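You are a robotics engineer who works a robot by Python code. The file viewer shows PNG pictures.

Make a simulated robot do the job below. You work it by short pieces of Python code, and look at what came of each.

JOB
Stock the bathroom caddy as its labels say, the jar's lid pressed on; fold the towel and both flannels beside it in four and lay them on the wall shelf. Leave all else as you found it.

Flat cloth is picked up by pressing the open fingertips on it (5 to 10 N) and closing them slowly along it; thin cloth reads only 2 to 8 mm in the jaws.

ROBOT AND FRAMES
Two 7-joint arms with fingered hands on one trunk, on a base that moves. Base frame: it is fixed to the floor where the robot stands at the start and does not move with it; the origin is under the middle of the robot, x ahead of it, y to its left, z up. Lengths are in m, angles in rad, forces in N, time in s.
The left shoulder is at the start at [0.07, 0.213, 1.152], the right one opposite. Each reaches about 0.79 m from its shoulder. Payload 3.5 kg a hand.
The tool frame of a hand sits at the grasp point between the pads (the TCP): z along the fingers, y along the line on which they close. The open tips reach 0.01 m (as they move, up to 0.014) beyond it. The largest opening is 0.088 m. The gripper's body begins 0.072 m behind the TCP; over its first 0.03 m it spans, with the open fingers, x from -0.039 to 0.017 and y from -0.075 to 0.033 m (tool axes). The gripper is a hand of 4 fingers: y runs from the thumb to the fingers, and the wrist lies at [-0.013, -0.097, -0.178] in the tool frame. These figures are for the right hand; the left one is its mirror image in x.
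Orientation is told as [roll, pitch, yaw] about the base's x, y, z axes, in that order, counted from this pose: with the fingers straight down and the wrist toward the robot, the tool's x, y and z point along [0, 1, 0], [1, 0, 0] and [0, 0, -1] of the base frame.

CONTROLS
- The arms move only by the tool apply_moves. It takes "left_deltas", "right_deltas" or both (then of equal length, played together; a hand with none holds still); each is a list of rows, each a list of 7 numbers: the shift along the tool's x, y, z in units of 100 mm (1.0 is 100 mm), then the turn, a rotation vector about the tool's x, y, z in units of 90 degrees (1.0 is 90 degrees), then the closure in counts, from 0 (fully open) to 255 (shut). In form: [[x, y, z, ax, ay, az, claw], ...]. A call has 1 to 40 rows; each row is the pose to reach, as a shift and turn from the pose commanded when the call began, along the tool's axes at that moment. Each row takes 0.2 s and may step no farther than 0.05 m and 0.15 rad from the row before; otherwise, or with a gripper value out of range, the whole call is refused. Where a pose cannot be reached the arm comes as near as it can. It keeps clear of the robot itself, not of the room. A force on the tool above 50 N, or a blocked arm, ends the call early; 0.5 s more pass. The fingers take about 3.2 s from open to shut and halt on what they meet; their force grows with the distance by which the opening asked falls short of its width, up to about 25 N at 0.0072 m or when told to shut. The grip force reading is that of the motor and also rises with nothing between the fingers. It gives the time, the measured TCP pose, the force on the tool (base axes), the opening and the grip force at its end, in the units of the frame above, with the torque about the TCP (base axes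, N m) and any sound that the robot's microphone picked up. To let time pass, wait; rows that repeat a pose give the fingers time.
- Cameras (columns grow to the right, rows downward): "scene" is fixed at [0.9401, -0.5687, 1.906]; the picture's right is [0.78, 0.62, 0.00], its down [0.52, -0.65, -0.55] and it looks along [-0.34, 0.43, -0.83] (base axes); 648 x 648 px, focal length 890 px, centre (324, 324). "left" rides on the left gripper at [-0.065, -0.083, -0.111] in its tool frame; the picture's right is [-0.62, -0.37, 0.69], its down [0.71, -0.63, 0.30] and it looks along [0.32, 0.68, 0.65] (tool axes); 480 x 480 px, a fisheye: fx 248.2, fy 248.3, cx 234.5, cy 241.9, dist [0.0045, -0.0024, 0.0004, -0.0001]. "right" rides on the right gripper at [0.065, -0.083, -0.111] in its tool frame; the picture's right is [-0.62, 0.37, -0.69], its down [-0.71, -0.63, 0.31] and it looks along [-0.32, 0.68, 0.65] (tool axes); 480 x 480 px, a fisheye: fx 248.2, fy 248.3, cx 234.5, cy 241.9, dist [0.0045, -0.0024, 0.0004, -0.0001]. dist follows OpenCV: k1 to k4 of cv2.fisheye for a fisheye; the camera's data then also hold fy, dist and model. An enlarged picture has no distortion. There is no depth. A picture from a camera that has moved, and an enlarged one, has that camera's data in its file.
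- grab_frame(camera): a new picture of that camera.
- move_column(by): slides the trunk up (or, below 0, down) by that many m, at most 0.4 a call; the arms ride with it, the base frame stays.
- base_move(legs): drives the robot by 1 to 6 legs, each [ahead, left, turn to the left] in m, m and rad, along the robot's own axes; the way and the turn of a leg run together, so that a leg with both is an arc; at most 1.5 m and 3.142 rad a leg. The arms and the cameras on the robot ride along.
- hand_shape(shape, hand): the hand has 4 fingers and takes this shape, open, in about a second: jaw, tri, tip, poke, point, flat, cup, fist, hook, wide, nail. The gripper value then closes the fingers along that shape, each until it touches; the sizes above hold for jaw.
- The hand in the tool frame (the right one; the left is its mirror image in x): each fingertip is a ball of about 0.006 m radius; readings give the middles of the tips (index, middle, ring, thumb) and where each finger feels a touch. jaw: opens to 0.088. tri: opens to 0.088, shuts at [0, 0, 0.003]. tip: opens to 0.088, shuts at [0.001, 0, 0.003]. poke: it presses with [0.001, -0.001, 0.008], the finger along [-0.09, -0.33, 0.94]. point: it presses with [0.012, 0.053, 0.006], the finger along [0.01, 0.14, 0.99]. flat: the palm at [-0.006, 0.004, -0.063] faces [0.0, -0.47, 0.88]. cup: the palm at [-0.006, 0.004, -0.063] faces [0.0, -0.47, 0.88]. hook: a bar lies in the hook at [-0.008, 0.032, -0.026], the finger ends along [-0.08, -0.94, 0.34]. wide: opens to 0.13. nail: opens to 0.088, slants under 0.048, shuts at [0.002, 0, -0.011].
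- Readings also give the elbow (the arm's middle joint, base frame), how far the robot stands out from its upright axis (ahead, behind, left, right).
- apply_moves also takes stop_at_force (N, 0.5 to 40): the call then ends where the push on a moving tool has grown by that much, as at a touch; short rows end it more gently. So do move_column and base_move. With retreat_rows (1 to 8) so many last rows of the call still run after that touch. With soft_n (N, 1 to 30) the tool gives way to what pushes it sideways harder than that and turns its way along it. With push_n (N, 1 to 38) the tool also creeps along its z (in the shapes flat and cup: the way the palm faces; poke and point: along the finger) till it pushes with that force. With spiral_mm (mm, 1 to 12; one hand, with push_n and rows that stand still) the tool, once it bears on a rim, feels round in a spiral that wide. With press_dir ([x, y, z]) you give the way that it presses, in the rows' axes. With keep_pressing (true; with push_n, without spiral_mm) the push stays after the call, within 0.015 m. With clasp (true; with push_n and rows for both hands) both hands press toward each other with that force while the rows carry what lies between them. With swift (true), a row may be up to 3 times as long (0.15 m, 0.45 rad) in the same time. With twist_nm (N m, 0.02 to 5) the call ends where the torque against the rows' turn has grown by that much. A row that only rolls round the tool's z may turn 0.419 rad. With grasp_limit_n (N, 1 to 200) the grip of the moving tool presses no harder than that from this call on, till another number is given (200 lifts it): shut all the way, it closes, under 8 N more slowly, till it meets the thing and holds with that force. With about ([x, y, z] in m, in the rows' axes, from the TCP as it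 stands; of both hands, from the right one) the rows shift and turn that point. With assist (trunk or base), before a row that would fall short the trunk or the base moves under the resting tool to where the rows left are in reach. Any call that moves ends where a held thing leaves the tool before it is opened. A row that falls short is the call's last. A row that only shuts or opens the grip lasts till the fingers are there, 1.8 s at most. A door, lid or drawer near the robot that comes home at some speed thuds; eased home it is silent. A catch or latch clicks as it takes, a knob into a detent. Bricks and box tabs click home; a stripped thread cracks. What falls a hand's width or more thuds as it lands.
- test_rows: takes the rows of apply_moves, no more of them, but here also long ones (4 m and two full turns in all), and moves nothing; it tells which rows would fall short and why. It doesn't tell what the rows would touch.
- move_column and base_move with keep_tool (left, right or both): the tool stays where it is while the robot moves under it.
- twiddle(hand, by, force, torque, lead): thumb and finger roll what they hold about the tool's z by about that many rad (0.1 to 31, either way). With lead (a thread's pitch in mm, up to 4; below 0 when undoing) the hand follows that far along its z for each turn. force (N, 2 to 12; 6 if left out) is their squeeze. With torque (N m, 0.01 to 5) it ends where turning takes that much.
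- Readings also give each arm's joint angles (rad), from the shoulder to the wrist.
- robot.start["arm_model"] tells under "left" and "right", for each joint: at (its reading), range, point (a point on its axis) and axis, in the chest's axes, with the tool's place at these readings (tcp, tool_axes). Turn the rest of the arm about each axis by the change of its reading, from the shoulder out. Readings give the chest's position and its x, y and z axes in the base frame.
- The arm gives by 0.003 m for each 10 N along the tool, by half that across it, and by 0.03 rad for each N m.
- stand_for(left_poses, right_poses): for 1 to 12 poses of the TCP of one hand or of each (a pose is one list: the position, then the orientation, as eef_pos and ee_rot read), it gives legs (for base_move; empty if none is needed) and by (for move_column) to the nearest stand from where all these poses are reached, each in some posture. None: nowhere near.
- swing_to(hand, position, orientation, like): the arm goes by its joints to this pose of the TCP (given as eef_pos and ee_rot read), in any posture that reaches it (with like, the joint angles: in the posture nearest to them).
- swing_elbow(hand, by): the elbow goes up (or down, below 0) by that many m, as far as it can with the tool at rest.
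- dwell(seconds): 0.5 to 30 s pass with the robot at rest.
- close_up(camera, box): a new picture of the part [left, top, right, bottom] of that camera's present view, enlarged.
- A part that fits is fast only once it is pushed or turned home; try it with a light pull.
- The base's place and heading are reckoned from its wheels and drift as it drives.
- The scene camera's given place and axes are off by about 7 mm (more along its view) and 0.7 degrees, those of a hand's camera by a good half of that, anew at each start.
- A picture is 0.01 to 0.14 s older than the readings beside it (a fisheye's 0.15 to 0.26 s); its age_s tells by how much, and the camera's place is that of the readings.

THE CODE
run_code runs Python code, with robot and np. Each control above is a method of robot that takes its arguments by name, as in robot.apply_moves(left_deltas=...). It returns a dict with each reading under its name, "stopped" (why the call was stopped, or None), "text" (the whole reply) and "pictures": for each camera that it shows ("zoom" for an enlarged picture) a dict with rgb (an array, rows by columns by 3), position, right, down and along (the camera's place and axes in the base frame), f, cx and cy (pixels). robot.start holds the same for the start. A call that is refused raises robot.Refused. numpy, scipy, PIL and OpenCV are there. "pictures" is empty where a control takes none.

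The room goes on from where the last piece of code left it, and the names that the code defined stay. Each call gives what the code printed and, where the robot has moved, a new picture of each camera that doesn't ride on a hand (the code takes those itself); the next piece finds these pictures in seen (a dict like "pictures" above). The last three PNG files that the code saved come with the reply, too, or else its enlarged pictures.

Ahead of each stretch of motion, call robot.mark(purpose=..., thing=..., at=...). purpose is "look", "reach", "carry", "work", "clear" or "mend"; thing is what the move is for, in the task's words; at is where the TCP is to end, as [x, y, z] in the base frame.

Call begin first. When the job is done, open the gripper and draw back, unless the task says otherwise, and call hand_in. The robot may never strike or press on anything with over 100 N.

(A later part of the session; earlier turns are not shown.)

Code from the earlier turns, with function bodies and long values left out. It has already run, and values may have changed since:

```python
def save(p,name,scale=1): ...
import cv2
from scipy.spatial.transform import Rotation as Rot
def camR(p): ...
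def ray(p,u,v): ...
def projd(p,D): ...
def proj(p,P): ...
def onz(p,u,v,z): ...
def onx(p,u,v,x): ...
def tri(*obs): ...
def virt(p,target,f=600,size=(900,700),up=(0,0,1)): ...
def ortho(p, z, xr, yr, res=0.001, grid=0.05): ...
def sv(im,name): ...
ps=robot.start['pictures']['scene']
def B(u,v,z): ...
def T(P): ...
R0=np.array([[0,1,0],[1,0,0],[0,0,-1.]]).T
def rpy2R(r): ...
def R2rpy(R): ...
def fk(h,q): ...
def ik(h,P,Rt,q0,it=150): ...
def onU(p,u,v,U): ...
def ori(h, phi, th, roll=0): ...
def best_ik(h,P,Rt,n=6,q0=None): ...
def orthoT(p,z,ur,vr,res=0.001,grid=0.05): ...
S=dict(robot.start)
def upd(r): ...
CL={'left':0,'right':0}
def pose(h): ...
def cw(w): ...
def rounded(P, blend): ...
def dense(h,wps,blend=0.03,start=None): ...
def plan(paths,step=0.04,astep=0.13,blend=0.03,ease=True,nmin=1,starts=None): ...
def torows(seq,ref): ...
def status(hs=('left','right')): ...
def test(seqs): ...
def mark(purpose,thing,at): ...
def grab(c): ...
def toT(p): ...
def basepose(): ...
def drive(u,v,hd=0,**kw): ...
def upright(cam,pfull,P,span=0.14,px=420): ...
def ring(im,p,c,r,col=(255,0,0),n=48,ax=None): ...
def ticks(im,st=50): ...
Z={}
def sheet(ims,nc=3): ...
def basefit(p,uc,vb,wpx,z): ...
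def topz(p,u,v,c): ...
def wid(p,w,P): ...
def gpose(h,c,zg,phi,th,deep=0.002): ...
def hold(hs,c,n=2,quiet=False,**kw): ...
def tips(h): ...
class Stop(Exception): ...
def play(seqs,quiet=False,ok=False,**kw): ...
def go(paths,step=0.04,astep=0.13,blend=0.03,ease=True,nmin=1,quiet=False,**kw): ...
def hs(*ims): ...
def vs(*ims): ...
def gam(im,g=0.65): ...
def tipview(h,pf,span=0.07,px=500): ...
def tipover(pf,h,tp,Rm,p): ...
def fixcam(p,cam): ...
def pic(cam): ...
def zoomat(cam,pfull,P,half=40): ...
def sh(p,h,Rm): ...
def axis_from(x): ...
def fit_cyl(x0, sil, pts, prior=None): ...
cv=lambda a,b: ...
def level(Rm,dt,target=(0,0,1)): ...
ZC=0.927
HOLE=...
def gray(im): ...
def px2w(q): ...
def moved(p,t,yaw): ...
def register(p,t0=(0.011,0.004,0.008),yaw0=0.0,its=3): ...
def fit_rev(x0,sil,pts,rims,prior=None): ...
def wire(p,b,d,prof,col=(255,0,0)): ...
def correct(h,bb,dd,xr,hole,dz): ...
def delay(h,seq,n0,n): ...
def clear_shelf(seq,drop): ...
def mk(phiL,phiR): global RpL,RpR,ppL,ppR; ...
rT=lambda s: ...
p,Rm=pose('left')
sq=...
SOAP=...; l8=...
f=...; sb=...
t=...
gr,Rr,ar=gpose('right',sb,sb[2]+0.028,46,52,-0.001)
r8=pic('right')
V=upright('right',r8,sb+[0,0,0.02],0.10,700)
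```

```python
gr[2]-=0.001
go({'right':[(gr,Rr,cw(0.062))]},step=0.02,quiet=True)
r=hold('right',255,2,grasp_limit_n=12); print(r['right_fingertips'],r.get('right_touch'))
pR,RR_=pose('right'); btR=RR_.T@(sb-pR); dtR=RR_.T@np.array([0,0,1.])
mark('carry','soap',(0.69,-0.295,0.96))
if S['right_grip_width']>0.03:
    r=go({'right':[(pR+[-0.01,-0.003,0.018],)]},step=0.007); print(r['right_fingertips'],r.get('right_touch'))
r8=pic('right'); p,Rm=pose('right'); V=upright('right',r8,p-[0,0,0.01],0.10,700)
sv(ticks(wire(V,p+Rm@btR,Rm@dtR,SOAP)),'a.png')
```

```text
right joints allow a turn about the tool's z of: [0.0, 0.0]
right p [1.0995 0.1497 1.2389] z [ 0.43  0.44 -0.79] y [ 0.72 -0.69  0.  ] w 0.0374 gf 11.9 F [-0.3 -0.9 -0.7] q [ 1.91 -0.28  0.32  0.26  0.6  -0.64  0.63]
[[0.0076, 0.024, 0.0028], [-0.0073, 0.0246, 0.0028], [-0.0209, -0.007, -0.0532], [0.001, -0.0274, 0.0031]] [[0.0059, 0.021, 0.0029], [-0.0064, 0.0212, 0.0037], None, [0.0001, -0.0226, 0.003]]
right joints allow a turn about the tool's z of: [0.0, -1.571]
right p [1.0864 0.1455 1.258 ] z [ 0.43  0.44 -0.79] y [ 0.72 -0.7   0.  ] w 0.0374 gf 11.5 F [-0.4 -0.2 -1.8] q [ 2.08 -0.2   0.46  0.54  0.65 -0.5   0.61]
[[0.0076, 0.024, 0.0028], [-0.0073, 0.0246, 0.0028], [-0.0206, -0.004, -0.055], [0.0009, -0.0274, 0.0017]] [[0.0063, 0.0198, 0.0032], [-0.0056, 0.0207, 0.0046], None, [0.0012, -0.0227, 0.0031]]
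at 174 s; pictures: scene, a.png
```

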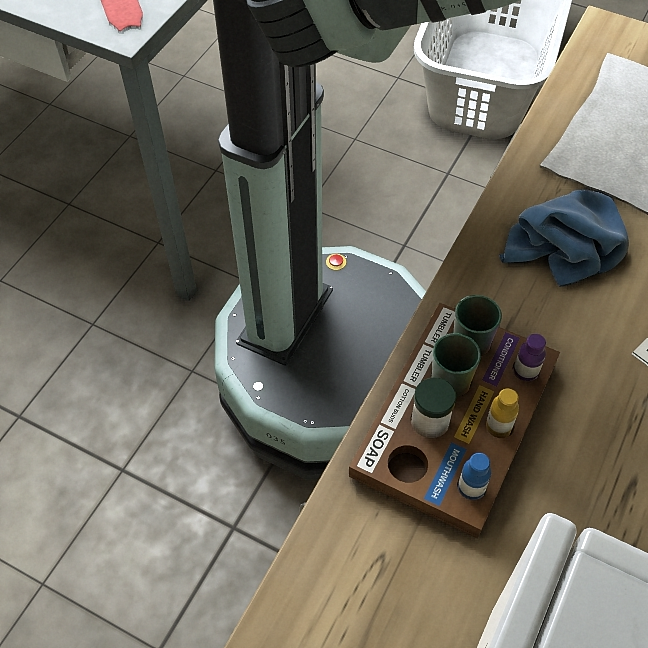

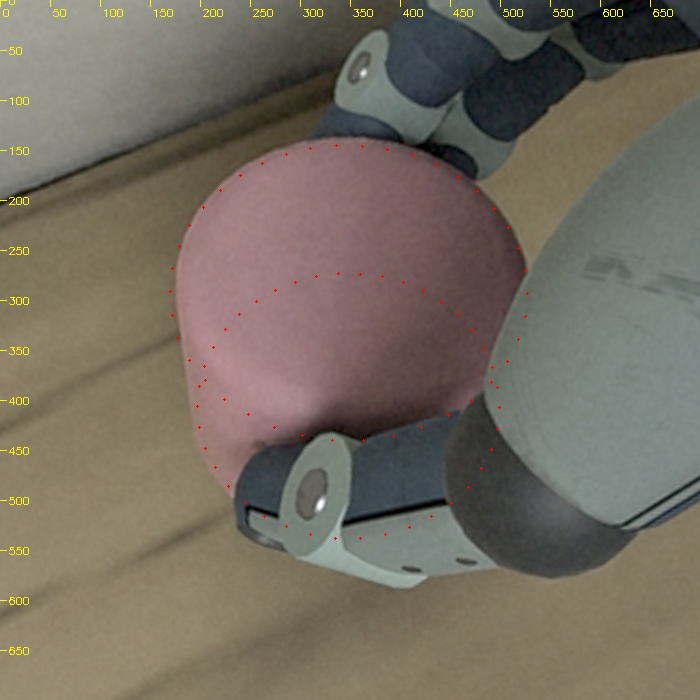

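```python
XR=np.array([0.012,0.018,0.008])
for phi in (25,40,55):
    RpR=level(ori('right',phi,52),dtR); ppR=np.array([*HOLE['soap'],ZC+0.07])-XR-RpR@btR
    pth={'right':[((0.88,0.02,1.27),ori('right',45,52)),((0.82,-0.22,1.13),ori('right',(45+phi)/2,52)),(ppR+[0.01,0,0.02],RpR),(ppR,)]}
    print(phi); t=test(plan({'right':pth['right']+[(ppR-[0,0,0.088],)]},blend=0.04,step=0.035))
```

```text
25
25 rows: every row is in reach
right fingertips at the last pose, as now bent (base frame): [[0.753, -0.189, 0.926], [0.745, -0.196, 0.918], [0.69, -0.2, 0.955], [0.719, -0.151, 0.923]]
40
25 rows: every row is in reach
right fingertips at the last pose, as now bent (base frame): [[0.757, -0.183, 0.926], [0.75, -0.193, 0.918], [0.698, -0.21, 0.955], [0.714, -0.155, 0.923]]
55
25 rows: every row is in reach
right fingertips at the last pose, as now bent (base frame): [[0.758, -0.177, 0.926], [0.755, -0.187, 0.918], [0.709, -0.218, 0.955], [0.71, -0.161, 0.923]]
at 174 s; pictures: scene
```

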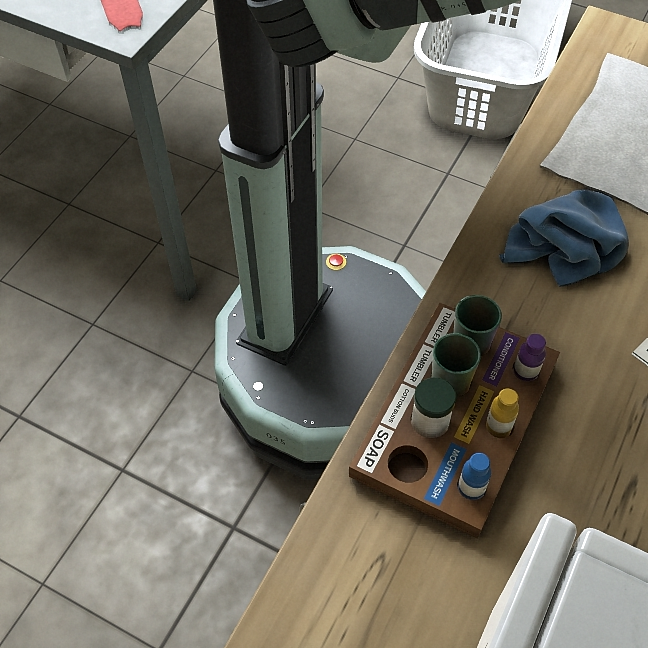

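```python
phi=45
RpR=level(ori('right',phi,52),dtR); ppR=np.array([*HOLE['soap'],ZC+0.06])-XR-RpR@btR
sq=plan({'right':[((0.88,0.02,1.27),ori('right',45,52)),((0.82,-0.22,1.13),),(ppR+[0.01,0,0.025],RpR),(ppR,)]},blend=0.04,step=0.035); print(clear_shelf(sq['right'],0.028))
mark('carry','soap',ppR-[0,0,0.07]); play(sq)
r8=pic('right'); xr2=register(r8,t0=XR)
s8=pic('scene'); sv(hs(cv2.resize(gam(r8['rgb']),None,fx=1.6,fy=1.6),gam(upright('scene',s8,[0.71,-0.28,0.97],0.2,700)['rgb'])),'a.png')
```

```text
0.020839992565491183
right joints allow a turn about the tool's z of: [1.222, -1.92]
right p [ 0.6879 -0.3077  1.0022] z [ 0.44  0.44 -0.79] y [ 0.71 -0.71 -0.  ] w 0.0374 gf 11.3 F [-0.8 -0.6 -2. ] q [ 2.44  2.32  1.04  1.92  1.01  0.22 -1.05]
registered 74 [0.0179 0.0159 0.0075 0.0263] med res 0.06
at 179 s; pictures: scene, a.png
```

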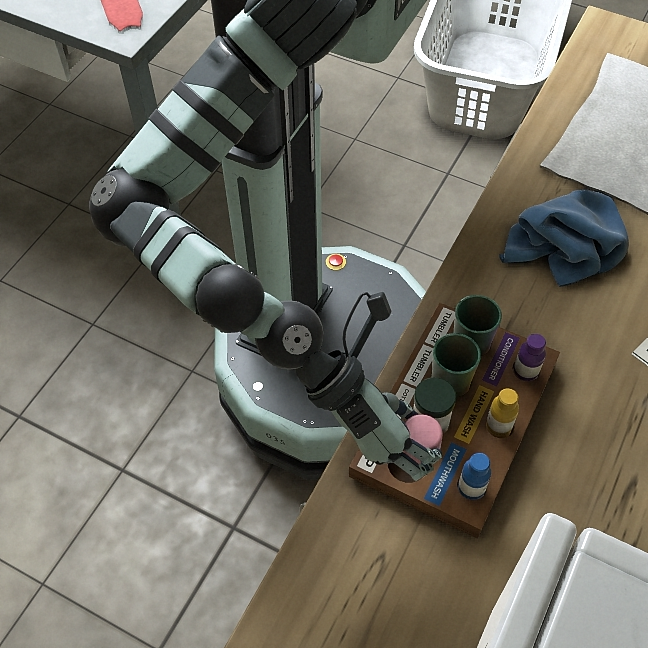

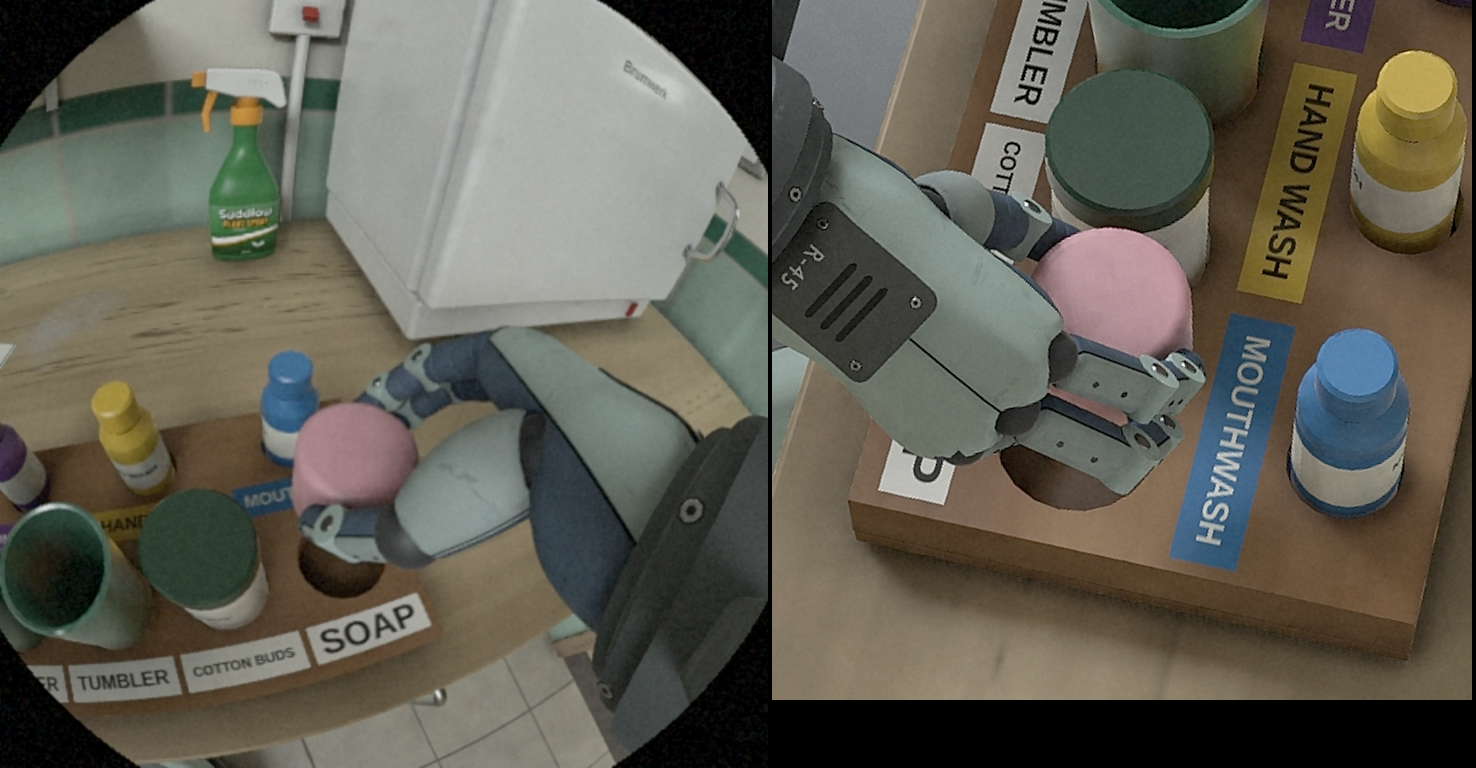

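```python
XR=np.array([0.019,0.018,0.0075]); ppR=np.array([*HOLE['soap'],ZC+0.011])-XR-RpR@btR
go({'right':[(ppR+[0,0,0.025],RpR),(ppR,)]},step=0.02)
r8=pic('right'); s8=pic('scene'); xr2=register(r8,t0=XR,yaw0=0.02)
Z['h2']=upright('right',r8,ppR-[0,0,0.015],0.11,700); Z['s2']=upright('scene',s8,[0.70,-0.29,0.955],0.11,700)
H2=moved(Z['h2'],xr2[:3],xr2[3]); S2=Z['s2']; ims=[]
for P_ in (H2,S2):
    im=wire(P_,np.array([*HOLE['soap'],ZC+0.011]),np.array([0,0,1.]),SOAP); ring(im,P_,[*HOLE['soap'],ZC],0.02425,(0,255,0)); ims.append(ticks(im))
sv(hs(*ims),'a.png')
```

```text
right joints allow a turn about the tool's z of: [4.538, -1.745]
right p [ 0.6801 -0.3079  0.9571] z [ 0.43  0.43 -0.79] y [ 0.71 -0.71  0.  ] w 0.0371 gf 12.2 F [-0.1 -0.8 -1.6] q [ 2.4   2.37  0.92  1.87  0.85  0.21 -1.18]
registered 58 [0.0187 0.0167 0.0073 0.0272] med res 0.05
at 181 s; pictures: scene, a.png
```

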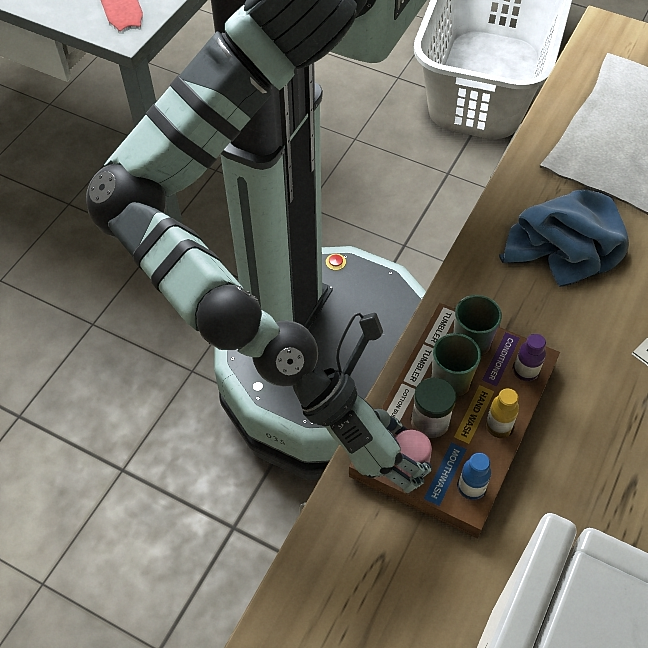

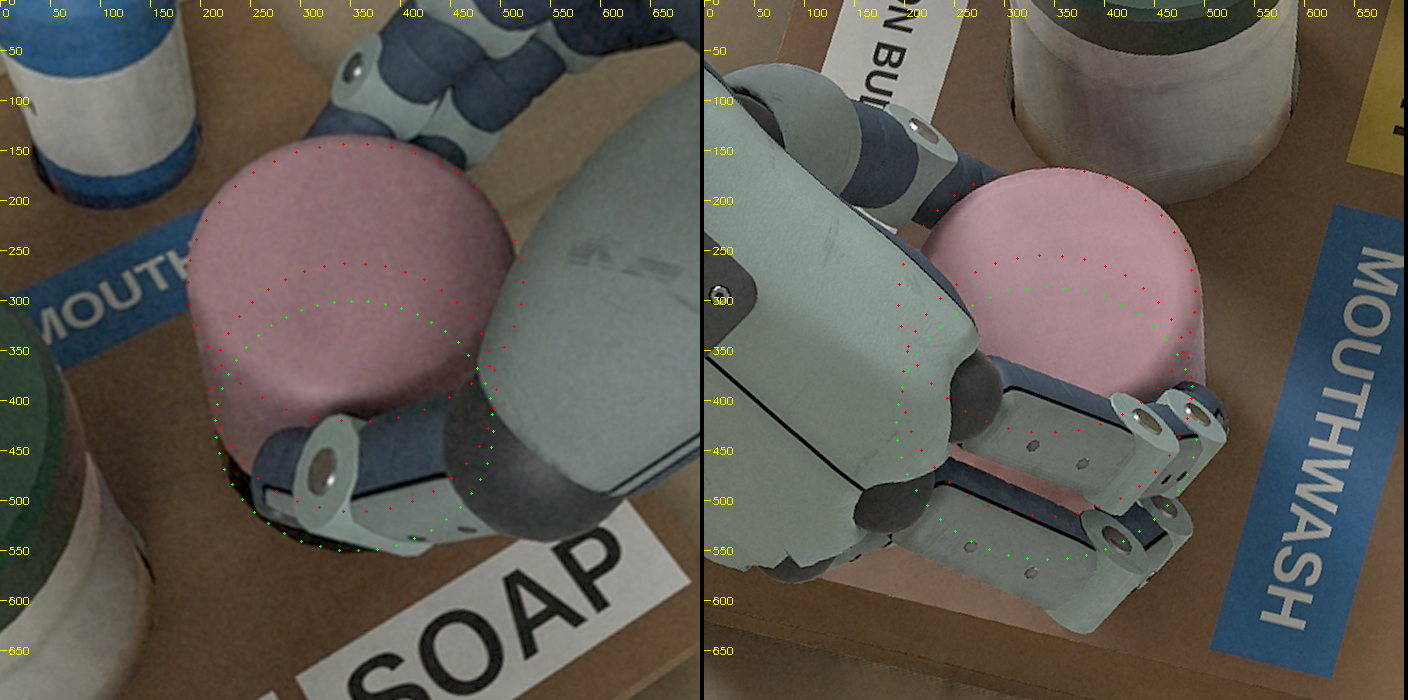

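```python
rims=[(H2,*q,0.0345,0.0225) for q in [(188,275),(232,178),(345,134),(455,168),(515,255)]]+[(S2,*q,0.0345,0.0225) for q in [(217,245),(265,192),(355,167),(450,202),(494,265)]]+[(H2,*q,0.0025,0.0225) for q in [(226,455),(250,483)]]
sil=[(H2,200,365,0.023),(H2,212,420,0.023),(S2,499,310,0.023),(S2,502,380,0.023)]
bb2,dd2,f=fit_rev([*HOLE['soap'],ZC+0.011,0,0],sil,[],rims,prior=lambda b,d:[d[0]*0.003,d[1]*0.003]); print(bb2,dd2,f.round(1),np.array([*HOLE['soap'],ZC])-bb2)
ims=[]
for P_ in (H2,S2):
    im=wire(P_,bb2,dd2,SOAP); ring(im,P_,[*HOLE['soap'],ZC],0.02425,(0,255,0)); ims.append(ticks(im))
sv(hs(*ims),'a.png')
```

```text
[ 0.7    -0.2881  0.9385] [ 0.0025 -0.0482  0.9988] [-0.4 -0.9 -0.   0.8 -0.2 -0.2  0.6  0.4  0.3  0.2  0.  -0.1 -0.   0.4
  0.8  1.3  0.  -0.1] [-0.0013 -0.0015 -0.0115]
at 181 s; pictures: a.png
```

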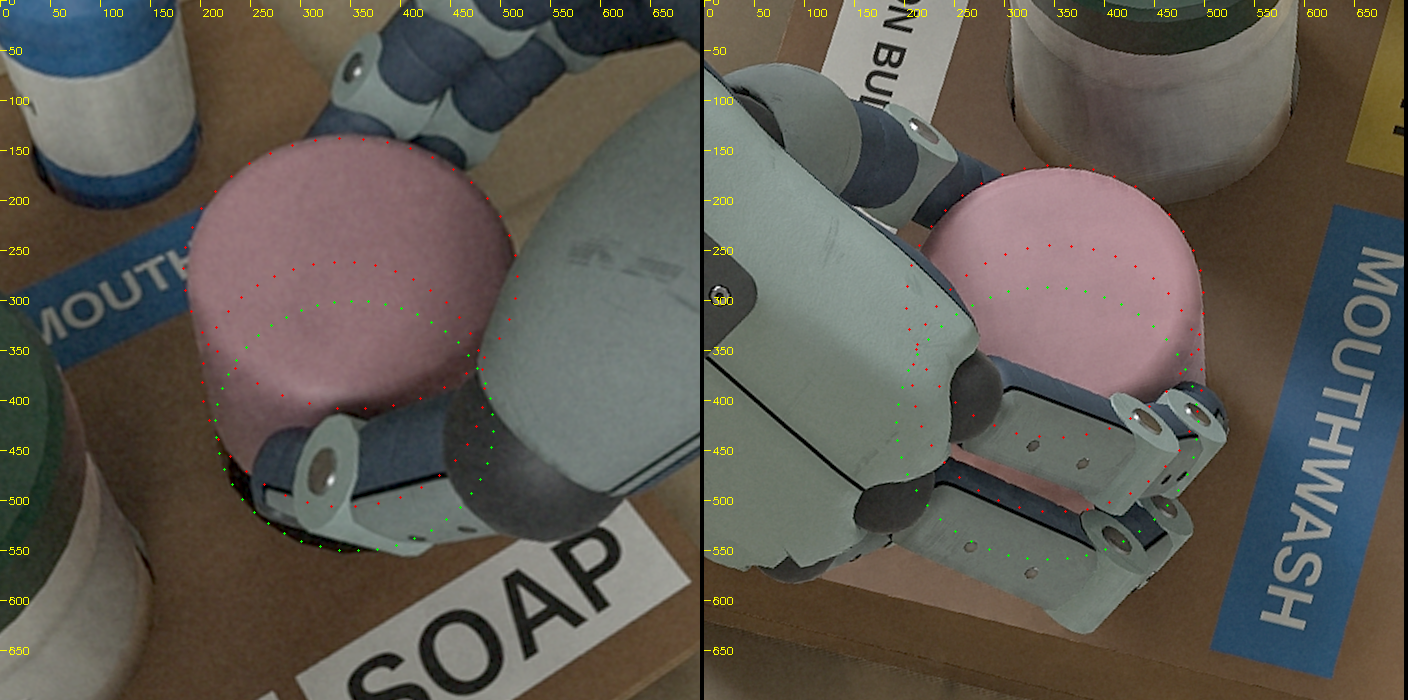

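```python
bb2=bb2+[0.0006,0,0]
pn2,Rn2,bl2,dl2=correct('right',bb2,dd2,np.array([0.02,0.019,0.0073]),HOLE['soap'],0.004)
go({'right':[(pn2,Rn2)]},step=0.01,nmin=2,quiet=True)
r=go({'right':[(pn2-[0,0,0.016],Rn2)]},step=0.003,stop_at_force=4); print(pn2)
r8=pic('right'); s8=pic('scene')
sv(hs(gam(upright('right',r8,pn2-[0,0,0.03],0.11,700)['rgb']),gam(upright('scene',s8,[0.70,-0.29,0.945],0.11,700)['rgb'])),'a.png')
```

```text
right joints allow a turn about the tool's z of: [4.538, -1.745]
right joints allow a turn about the tool's z of: [4.538, -1.745]
right p [ 0.6779 -0.3088  0.9336] z [ 0.44  0.39 -0.81] y [ 0.71 -0.71  0.04] w 0.0374 gf 11.5 F [-0.3 -0.7 -2.2] q [ 2.29  2.33  0.82  1.86  0.63  0.19 -1.22]
[ 0.6782 -0.3081  0.9496]
at 184 s; pictures: scene, a.png
```

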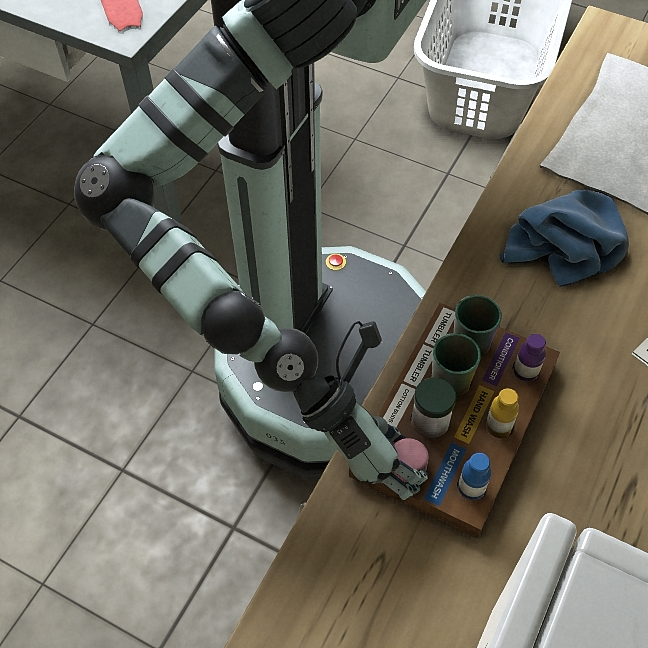

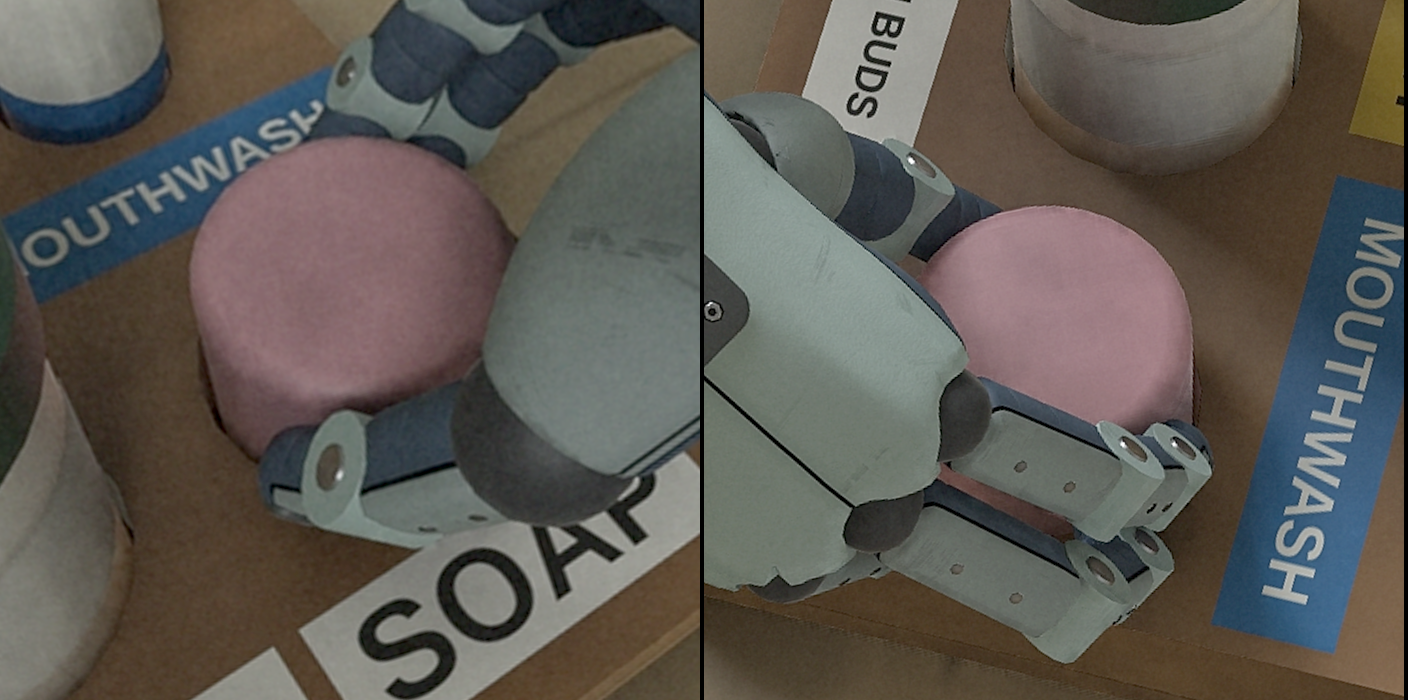

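```python
p,Rm=pose('right'); mark('clear','soap',(0.72,-0.25,1.08))
hold('right',cw(0.057),1,quiet=True)
go({'right':[(p-Rm[:,2]*0.04+[0,0,0.01],),(p+[0.0,0.0,0.11],),((0.76,-0.15,1.10),ori('right',65,70))]},step=0.03,blend=0.03)
s8=pic('scene'); l8=pic('left'); r8=pic('right')
sv(gam(upright('scene',s8,[0.73,-0.2,0.955],0.3,800)['rgb']),'b.png')
sv(gam(ortho(l8,0.895,(0.58,1.22),(-0.05,0.75),0.0007)),'a.png')
```

```text
right joints allow a turn about the tool's z of: [3.491, -3.84]
right p [ 0.7605 -0.1491  1.0989] z [ 0.14  0.31 -0.94] y [ 0.91 -0.42 -0.  ] w 0.0573 gf 0.0 F [-0.4 -0.8 -0.5] q [ 2.17  1.56  1.23  2.22  1.19  0.28 -0.42]
at 188 s; pictures: scene, b.png, a.png
```

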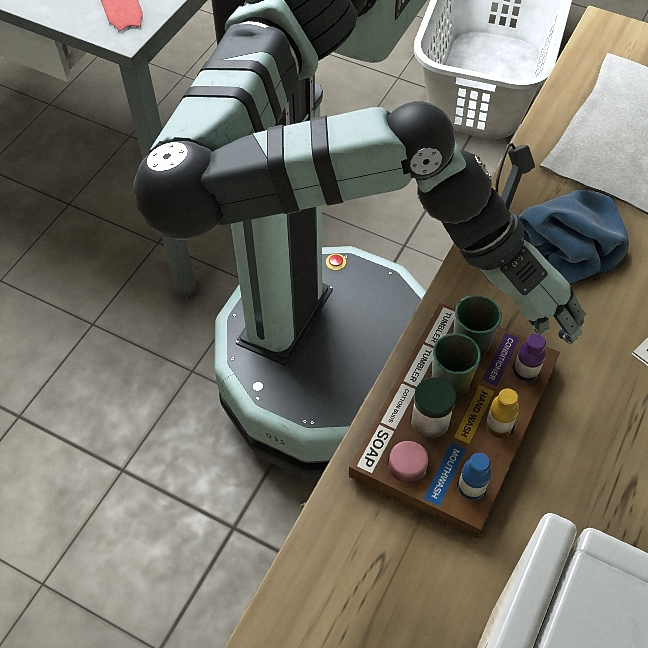

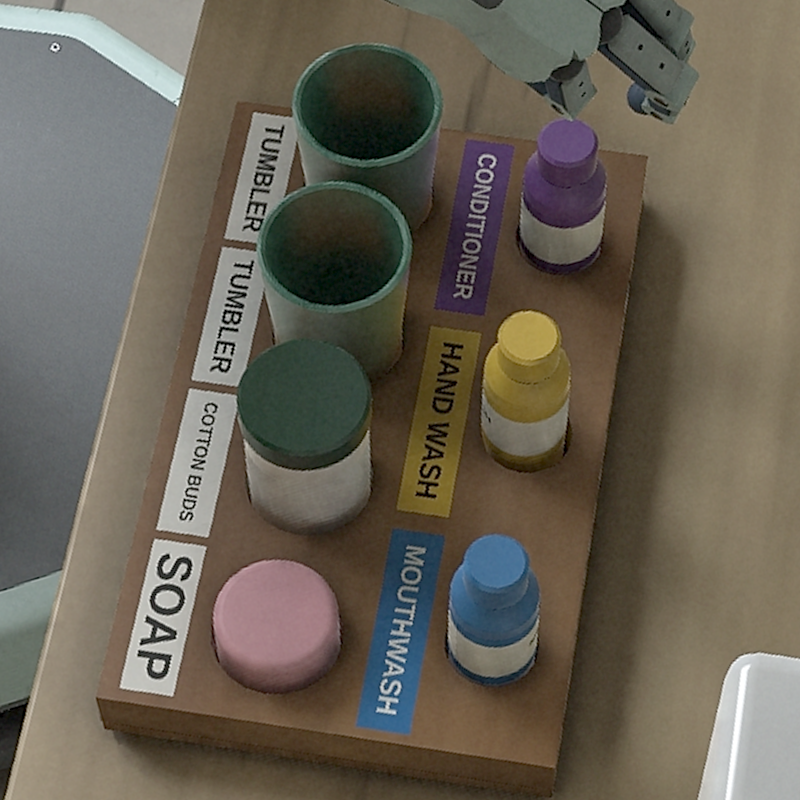

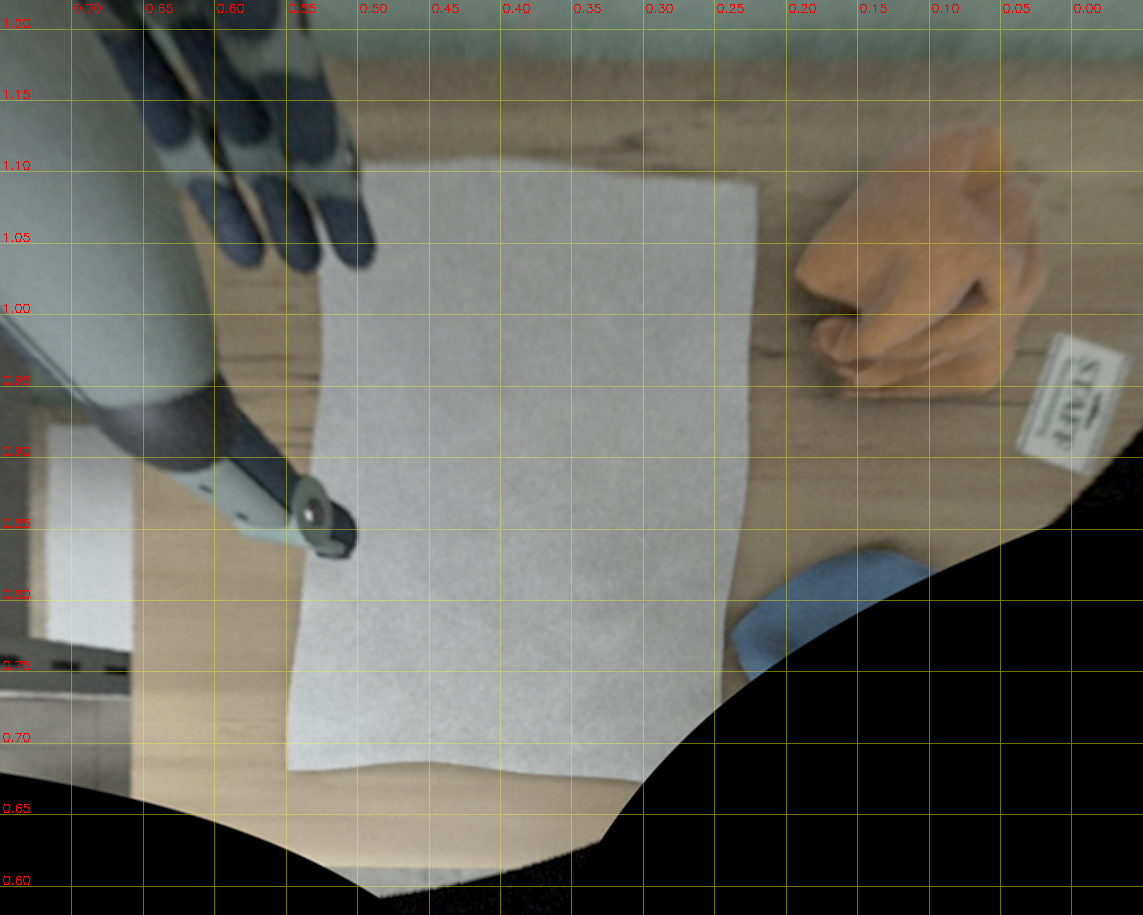

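```python
print('basket',[T(onz(ps,u,v,z)).round(3) for u,v,z in [(432,122,0),(470,136,0),(512,138,0),(414,50,0.3),(450,80,0.3),(530,85,0.3)]],'leg',T(onz(ps,188,297,0)))
zb_=toT(robot.close_up(camera='scene',box=[490,150,648,300])['pictures']['zoom'])
sv(gam(cv2.resize(zb_['rgb'],None,fx=1.5,fy=1.5,interpolation=cv2.INTER_CUBIC)),'a.png')
v=upright('right',r8,[0.73,0.13,0.91],0.3,900); sv(gam(v['rgb']),'b.png')
v=upright('left',l8,[1.0,0.12,0.92],0.25,800); sv(gam(v['rgb']),'c.png')
```

```text
basket [array([0.182, 1.187, 0.   ]), array([0.307, 1.185, 0.   ]), array([ 0.421,  1.236, -0.   ]), array([0.127, 1.115, 0.3  ]), array([0.261, 1.05 , 0.3  ]), array([0.455, 1.13 , 0.3  ])] leg [-0.1228  0.2961  0.    ]
at 188 s; pictures: a.png, b.png, c.png
```

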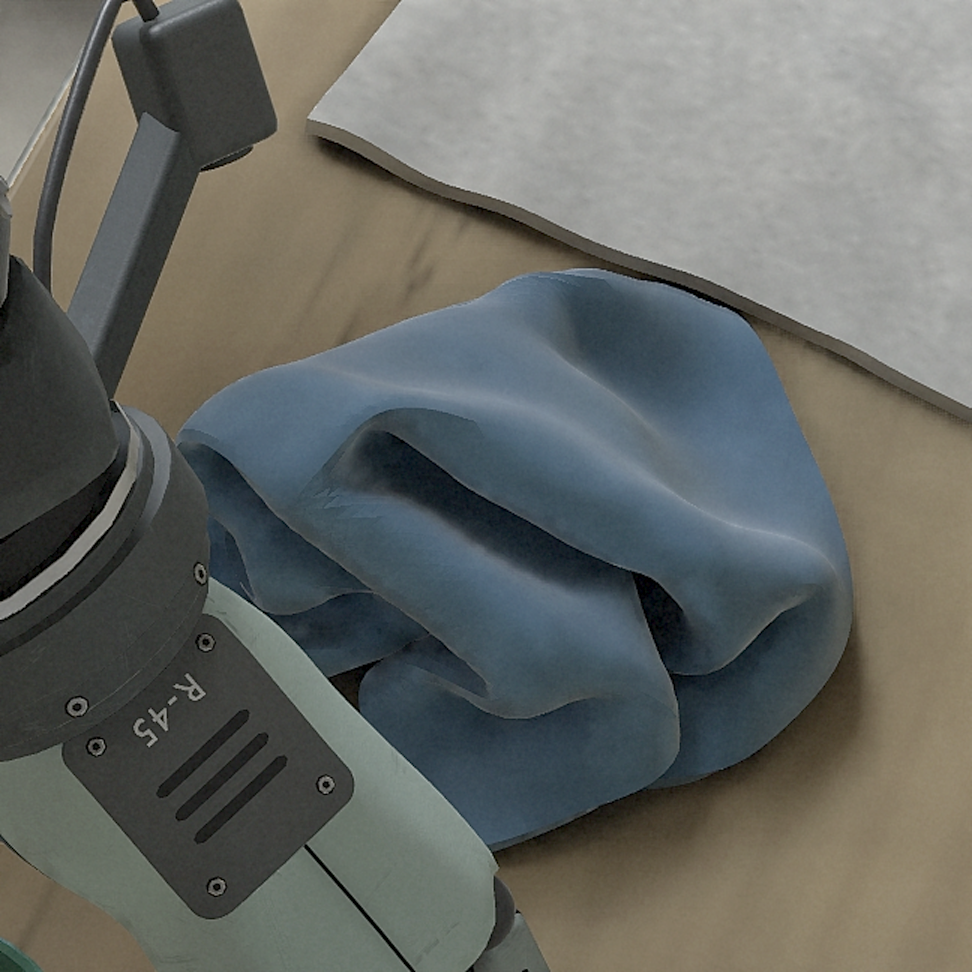

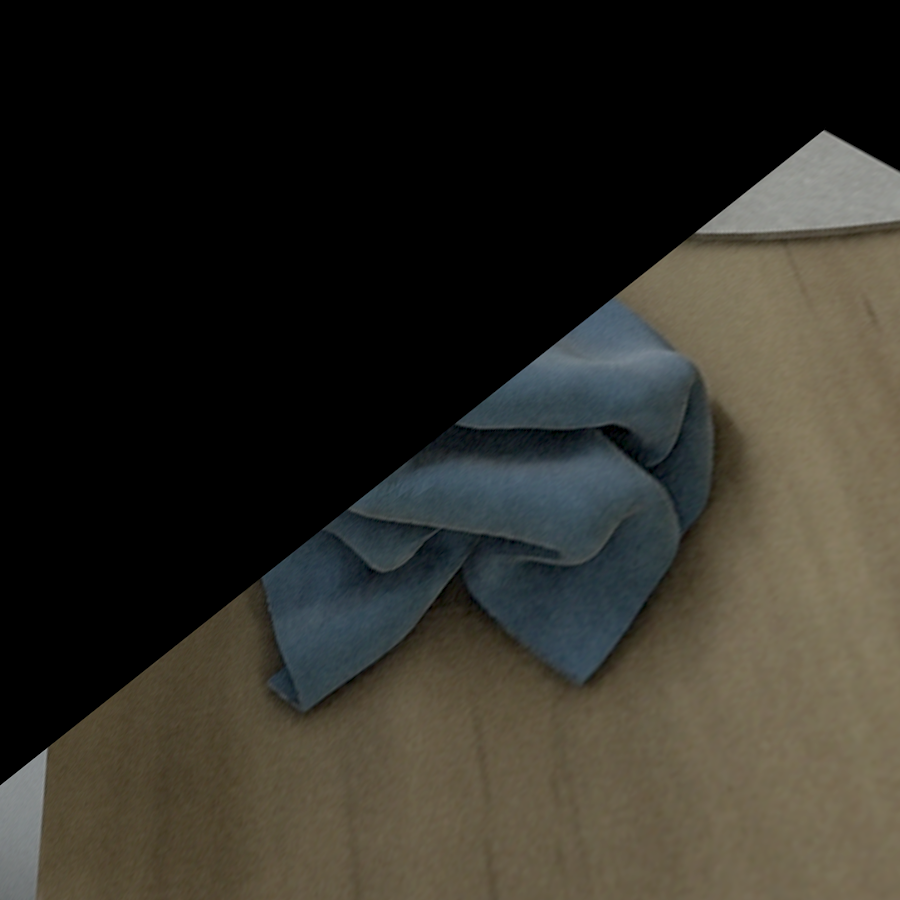

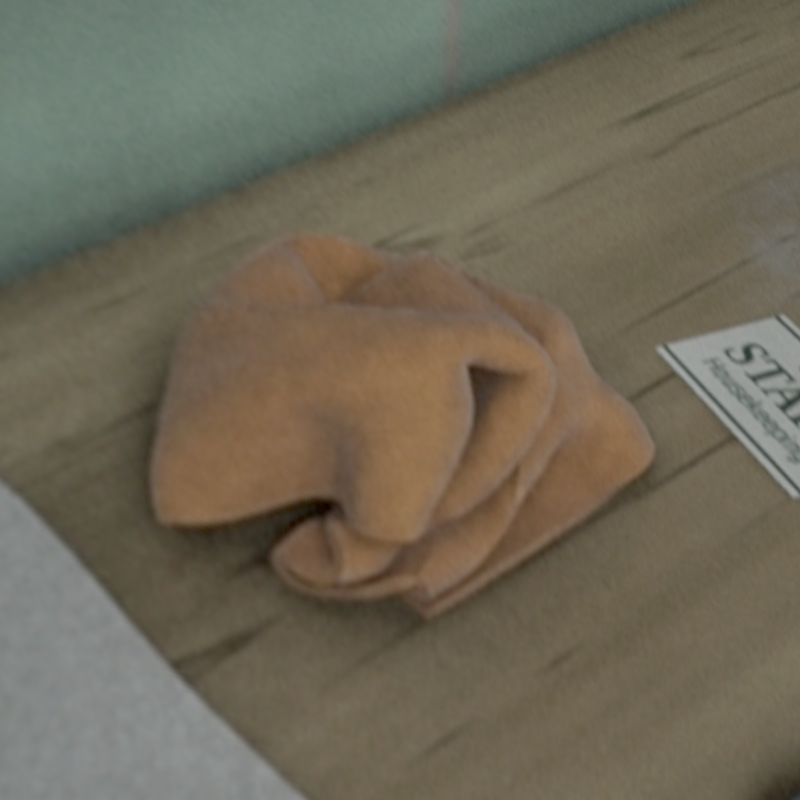

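```python
mark('reach','towel',(0.71,0.28,0.91))
drive(0.29,0.395,-0.005)
r=upd(robot.hand_shape(shape='jaw',hand='right')); CL['right']=0
def down(h,yaw=0,pitch=0,roll=0):
    # top-down, yaw about vertical (ccw), pitch tilts the fingers forward
    return Rot.from_euler('z',yaw,degrees=True).as_matrix()@Rot.from_euler('y',-pitch,degrees=True).as_matrix()@Rot.from_euler('x',roll,degrees=True).as_matrix()@R0
sq=plan({'left':[((0.715,0.515,0.97),down('left'),cw(0.055))],'right':[((0.72,0.20,1.03),down('right',-8)),((0.705,0.278,0.97),down('right'),cw(0.055))]}); t=test(sq)
if 'every row' in t['text']:
    play(sq)
    l8=pic('left'); r8=pic('right')
    sv(hs(gam(ortho(l8,0.895,(0.58,1.2),(0.15,0.7),0.0008)),gam(ortho(r8,0.895,(0.58,1.2),(0.0,0.55),0.0008))),'a.png')
    sv(hs(cv2.resize(gam(l8['rgb']),None,fx=1.6,fy=1.6),cv2.resize(gam(r8['rgb']),None,fx=1.6,fy=1.6)),'b.png')
```

```text
base [ 0.2877  0.3901 -0.007 ] None
10 rows: every row is in reach
left fingertips at the last pose, as now bent (base frame): [[0.643, 0.642, 0.967], [0.64, 0.657, 0.967], [0.637, 0.67, 0.969], [0.57, 0.633, 0.967]]
right fingertips at the last pose, as now bent (base frame): [[0.688, 0.418, 0.968], [0.691, 0.405, 0.967], [0.694, 0.391, 0.969], [0.592, 0.395, 0.968]]
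left joints allow a turn about the tool's z of: [0.0, -3.665]|right joints allow a turn about the tool's z of: [3.665, -0.175]
left p [0.7147 0.5157 0.9699] z [-0.   -0.01 -1.  ] y [ 1.  0. -0.] w 0.0547 gf 0.1 F [ 0.4 -0.3  0.2] q [1.9  0.45 0.95 2.3  1.14 0.72 0.22]
right p [0.705  0.2781 0.9693] z [ 0. -0. -1.] y [ 1. -0.  0.] w 0.055 gf 0.0 F [ 0.2 -0.2  0.1] q [1.89 0.35 0.96 2.3  1.2  0.71 0.33]
at 195 s; pictures: scene, a.png, b.png
```

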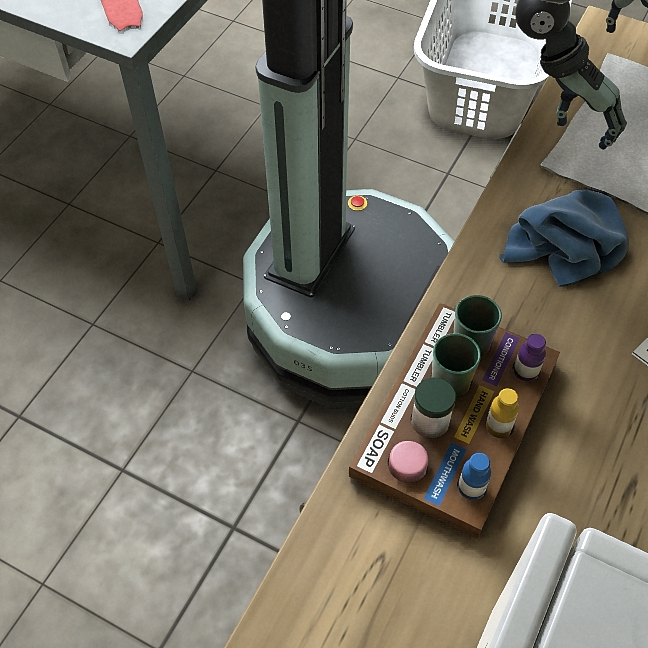

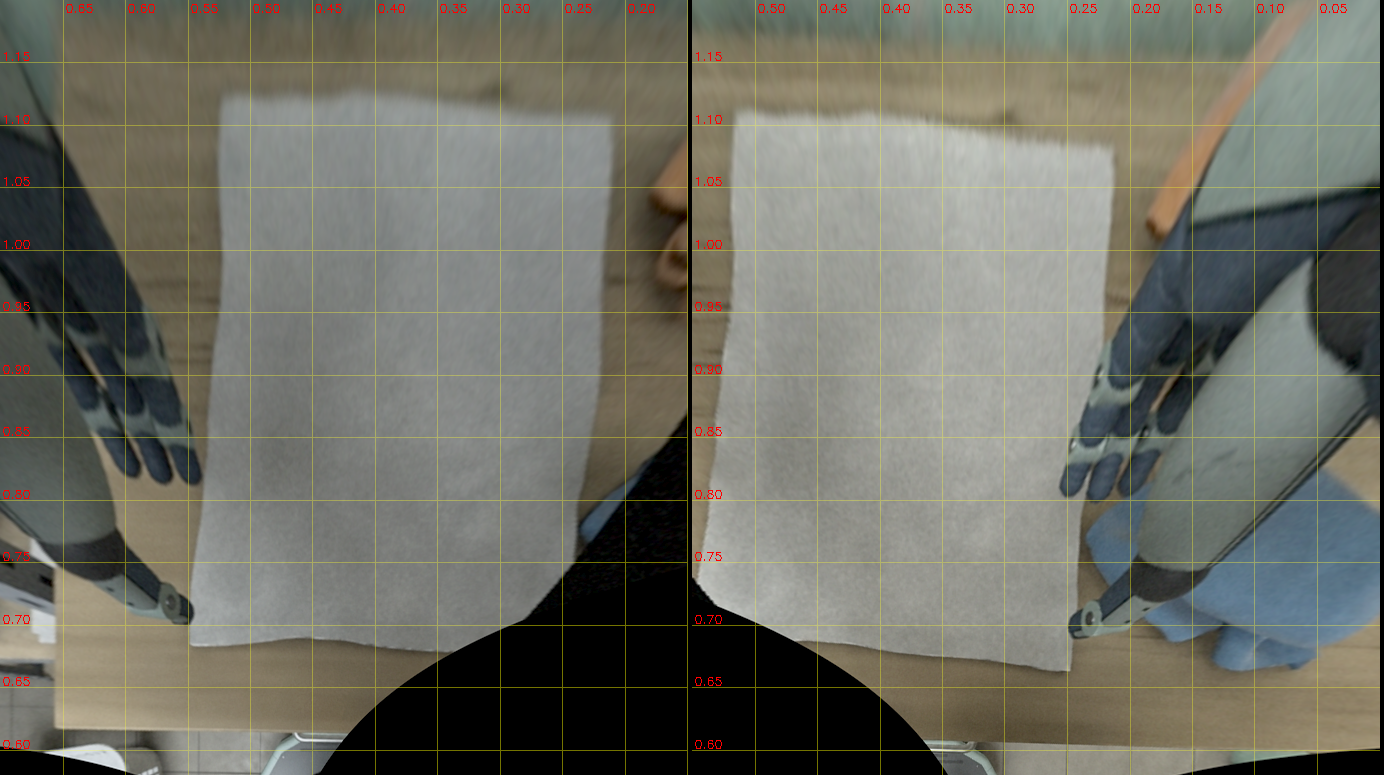

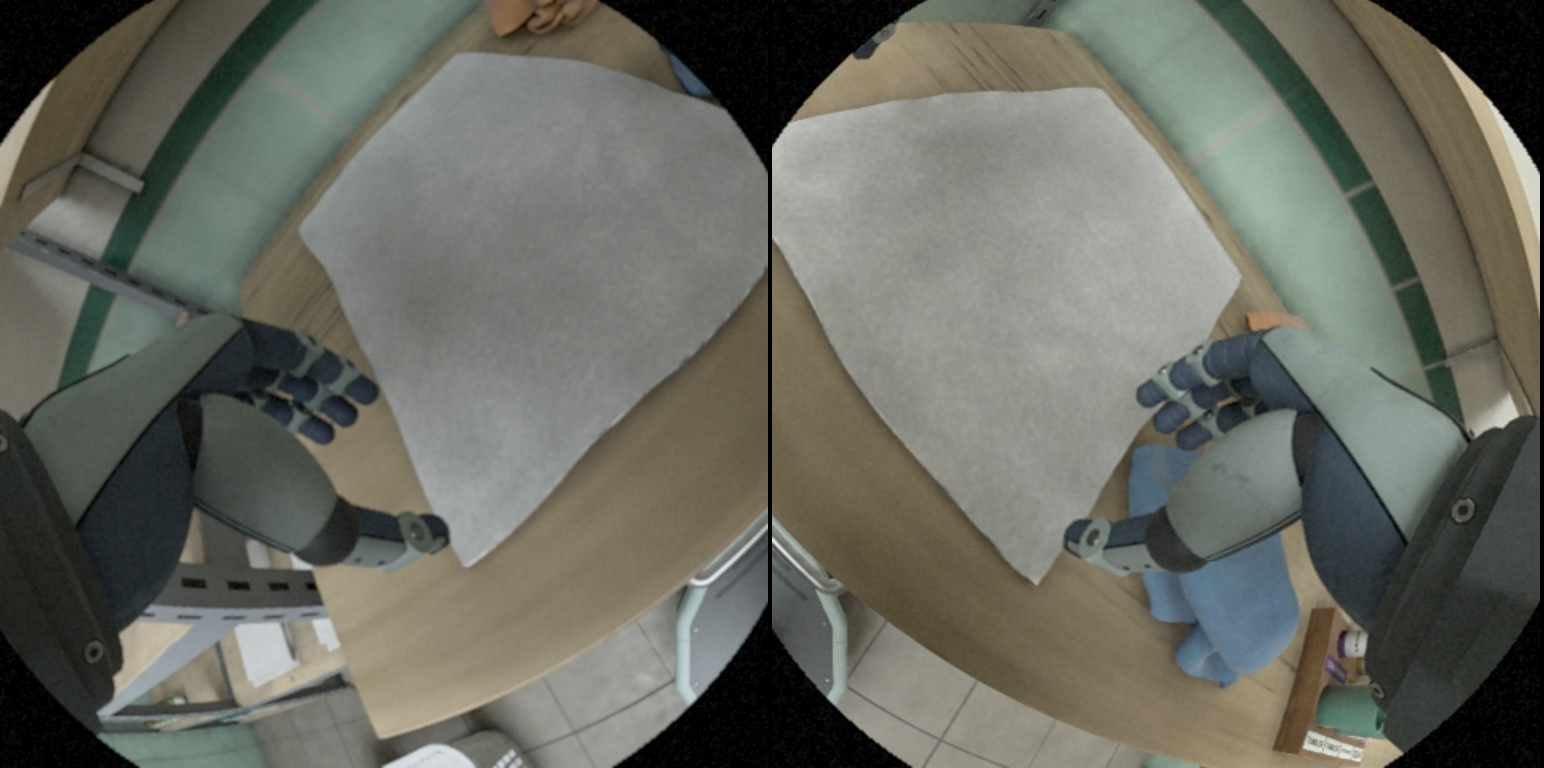

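```python
gL=np.array([0.727,0.513,0.913]); gR=np.array([0.709,0.279,0.913])
go({'left':[(gL,down('left'))],'right':[(gR,down('right'))]},step=0.025,quiet=True)
r=hold(['left','right'],cw(0.055),7,push_n=7,grasp_limit_n=200); print(r['left_fingertips'],r.get('left_touch'),r['right_fingertips'],r.get('right_touch'))
def handviews(span=0.16,px=700,name='a.png',off=(0,0,0),hands=('left','right')):
    ims=[]
    for h in hands:
        pf=pic(h); Z[h]=pf; Z[h+'v']=upright(h,pf,pose(h)[0]+off,span,px); ims.append(ticks(gam(Z[h+'v']['rgb'],0.8)))
    sv(hs(*ims),name)
handviews()
```

```text
left joints allow a turn about the tool's z of: [0.0, -3.84]|right joints allow a turn about the tool's z of: [3.665, 0.0]
left p [0.7276 0.5137 0.9019] z [ 0.01  0.01 -1.  ] y [ 1.   -0.    0.01] w 0.0544 gf 0.1 F [-0.2 -0.2  6.3] q [1.71 0.42 0.86 2.1  0.95 0.86 0.02]
right p [0.7093 0.2791 0.9023] z [ 0.01 -0.   -1.  ] y [ 1.   -0.    0.01] w 0.0547 gf 0.1 F [ 0.7 -0.6  5.9] q [1.7  0.34 0.87 2.14 1.03 0.87 0.15]
[[-0.0054, 0.0337, 0.0037], [0.0085, 0.0327, 0.0026], [0.0233, 0.0339, 0.0009], [-0.0004, -0.0353, 0.0014]] None [[0.0052, 0.0324, 0.0026], [-0.0091, 0.0338, 0.0029], [-0.0237, 0.0336, 0.0014], [0.0004, -0.0342, 0.002]] None
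at 198 s; pictures: scene, a.png
```

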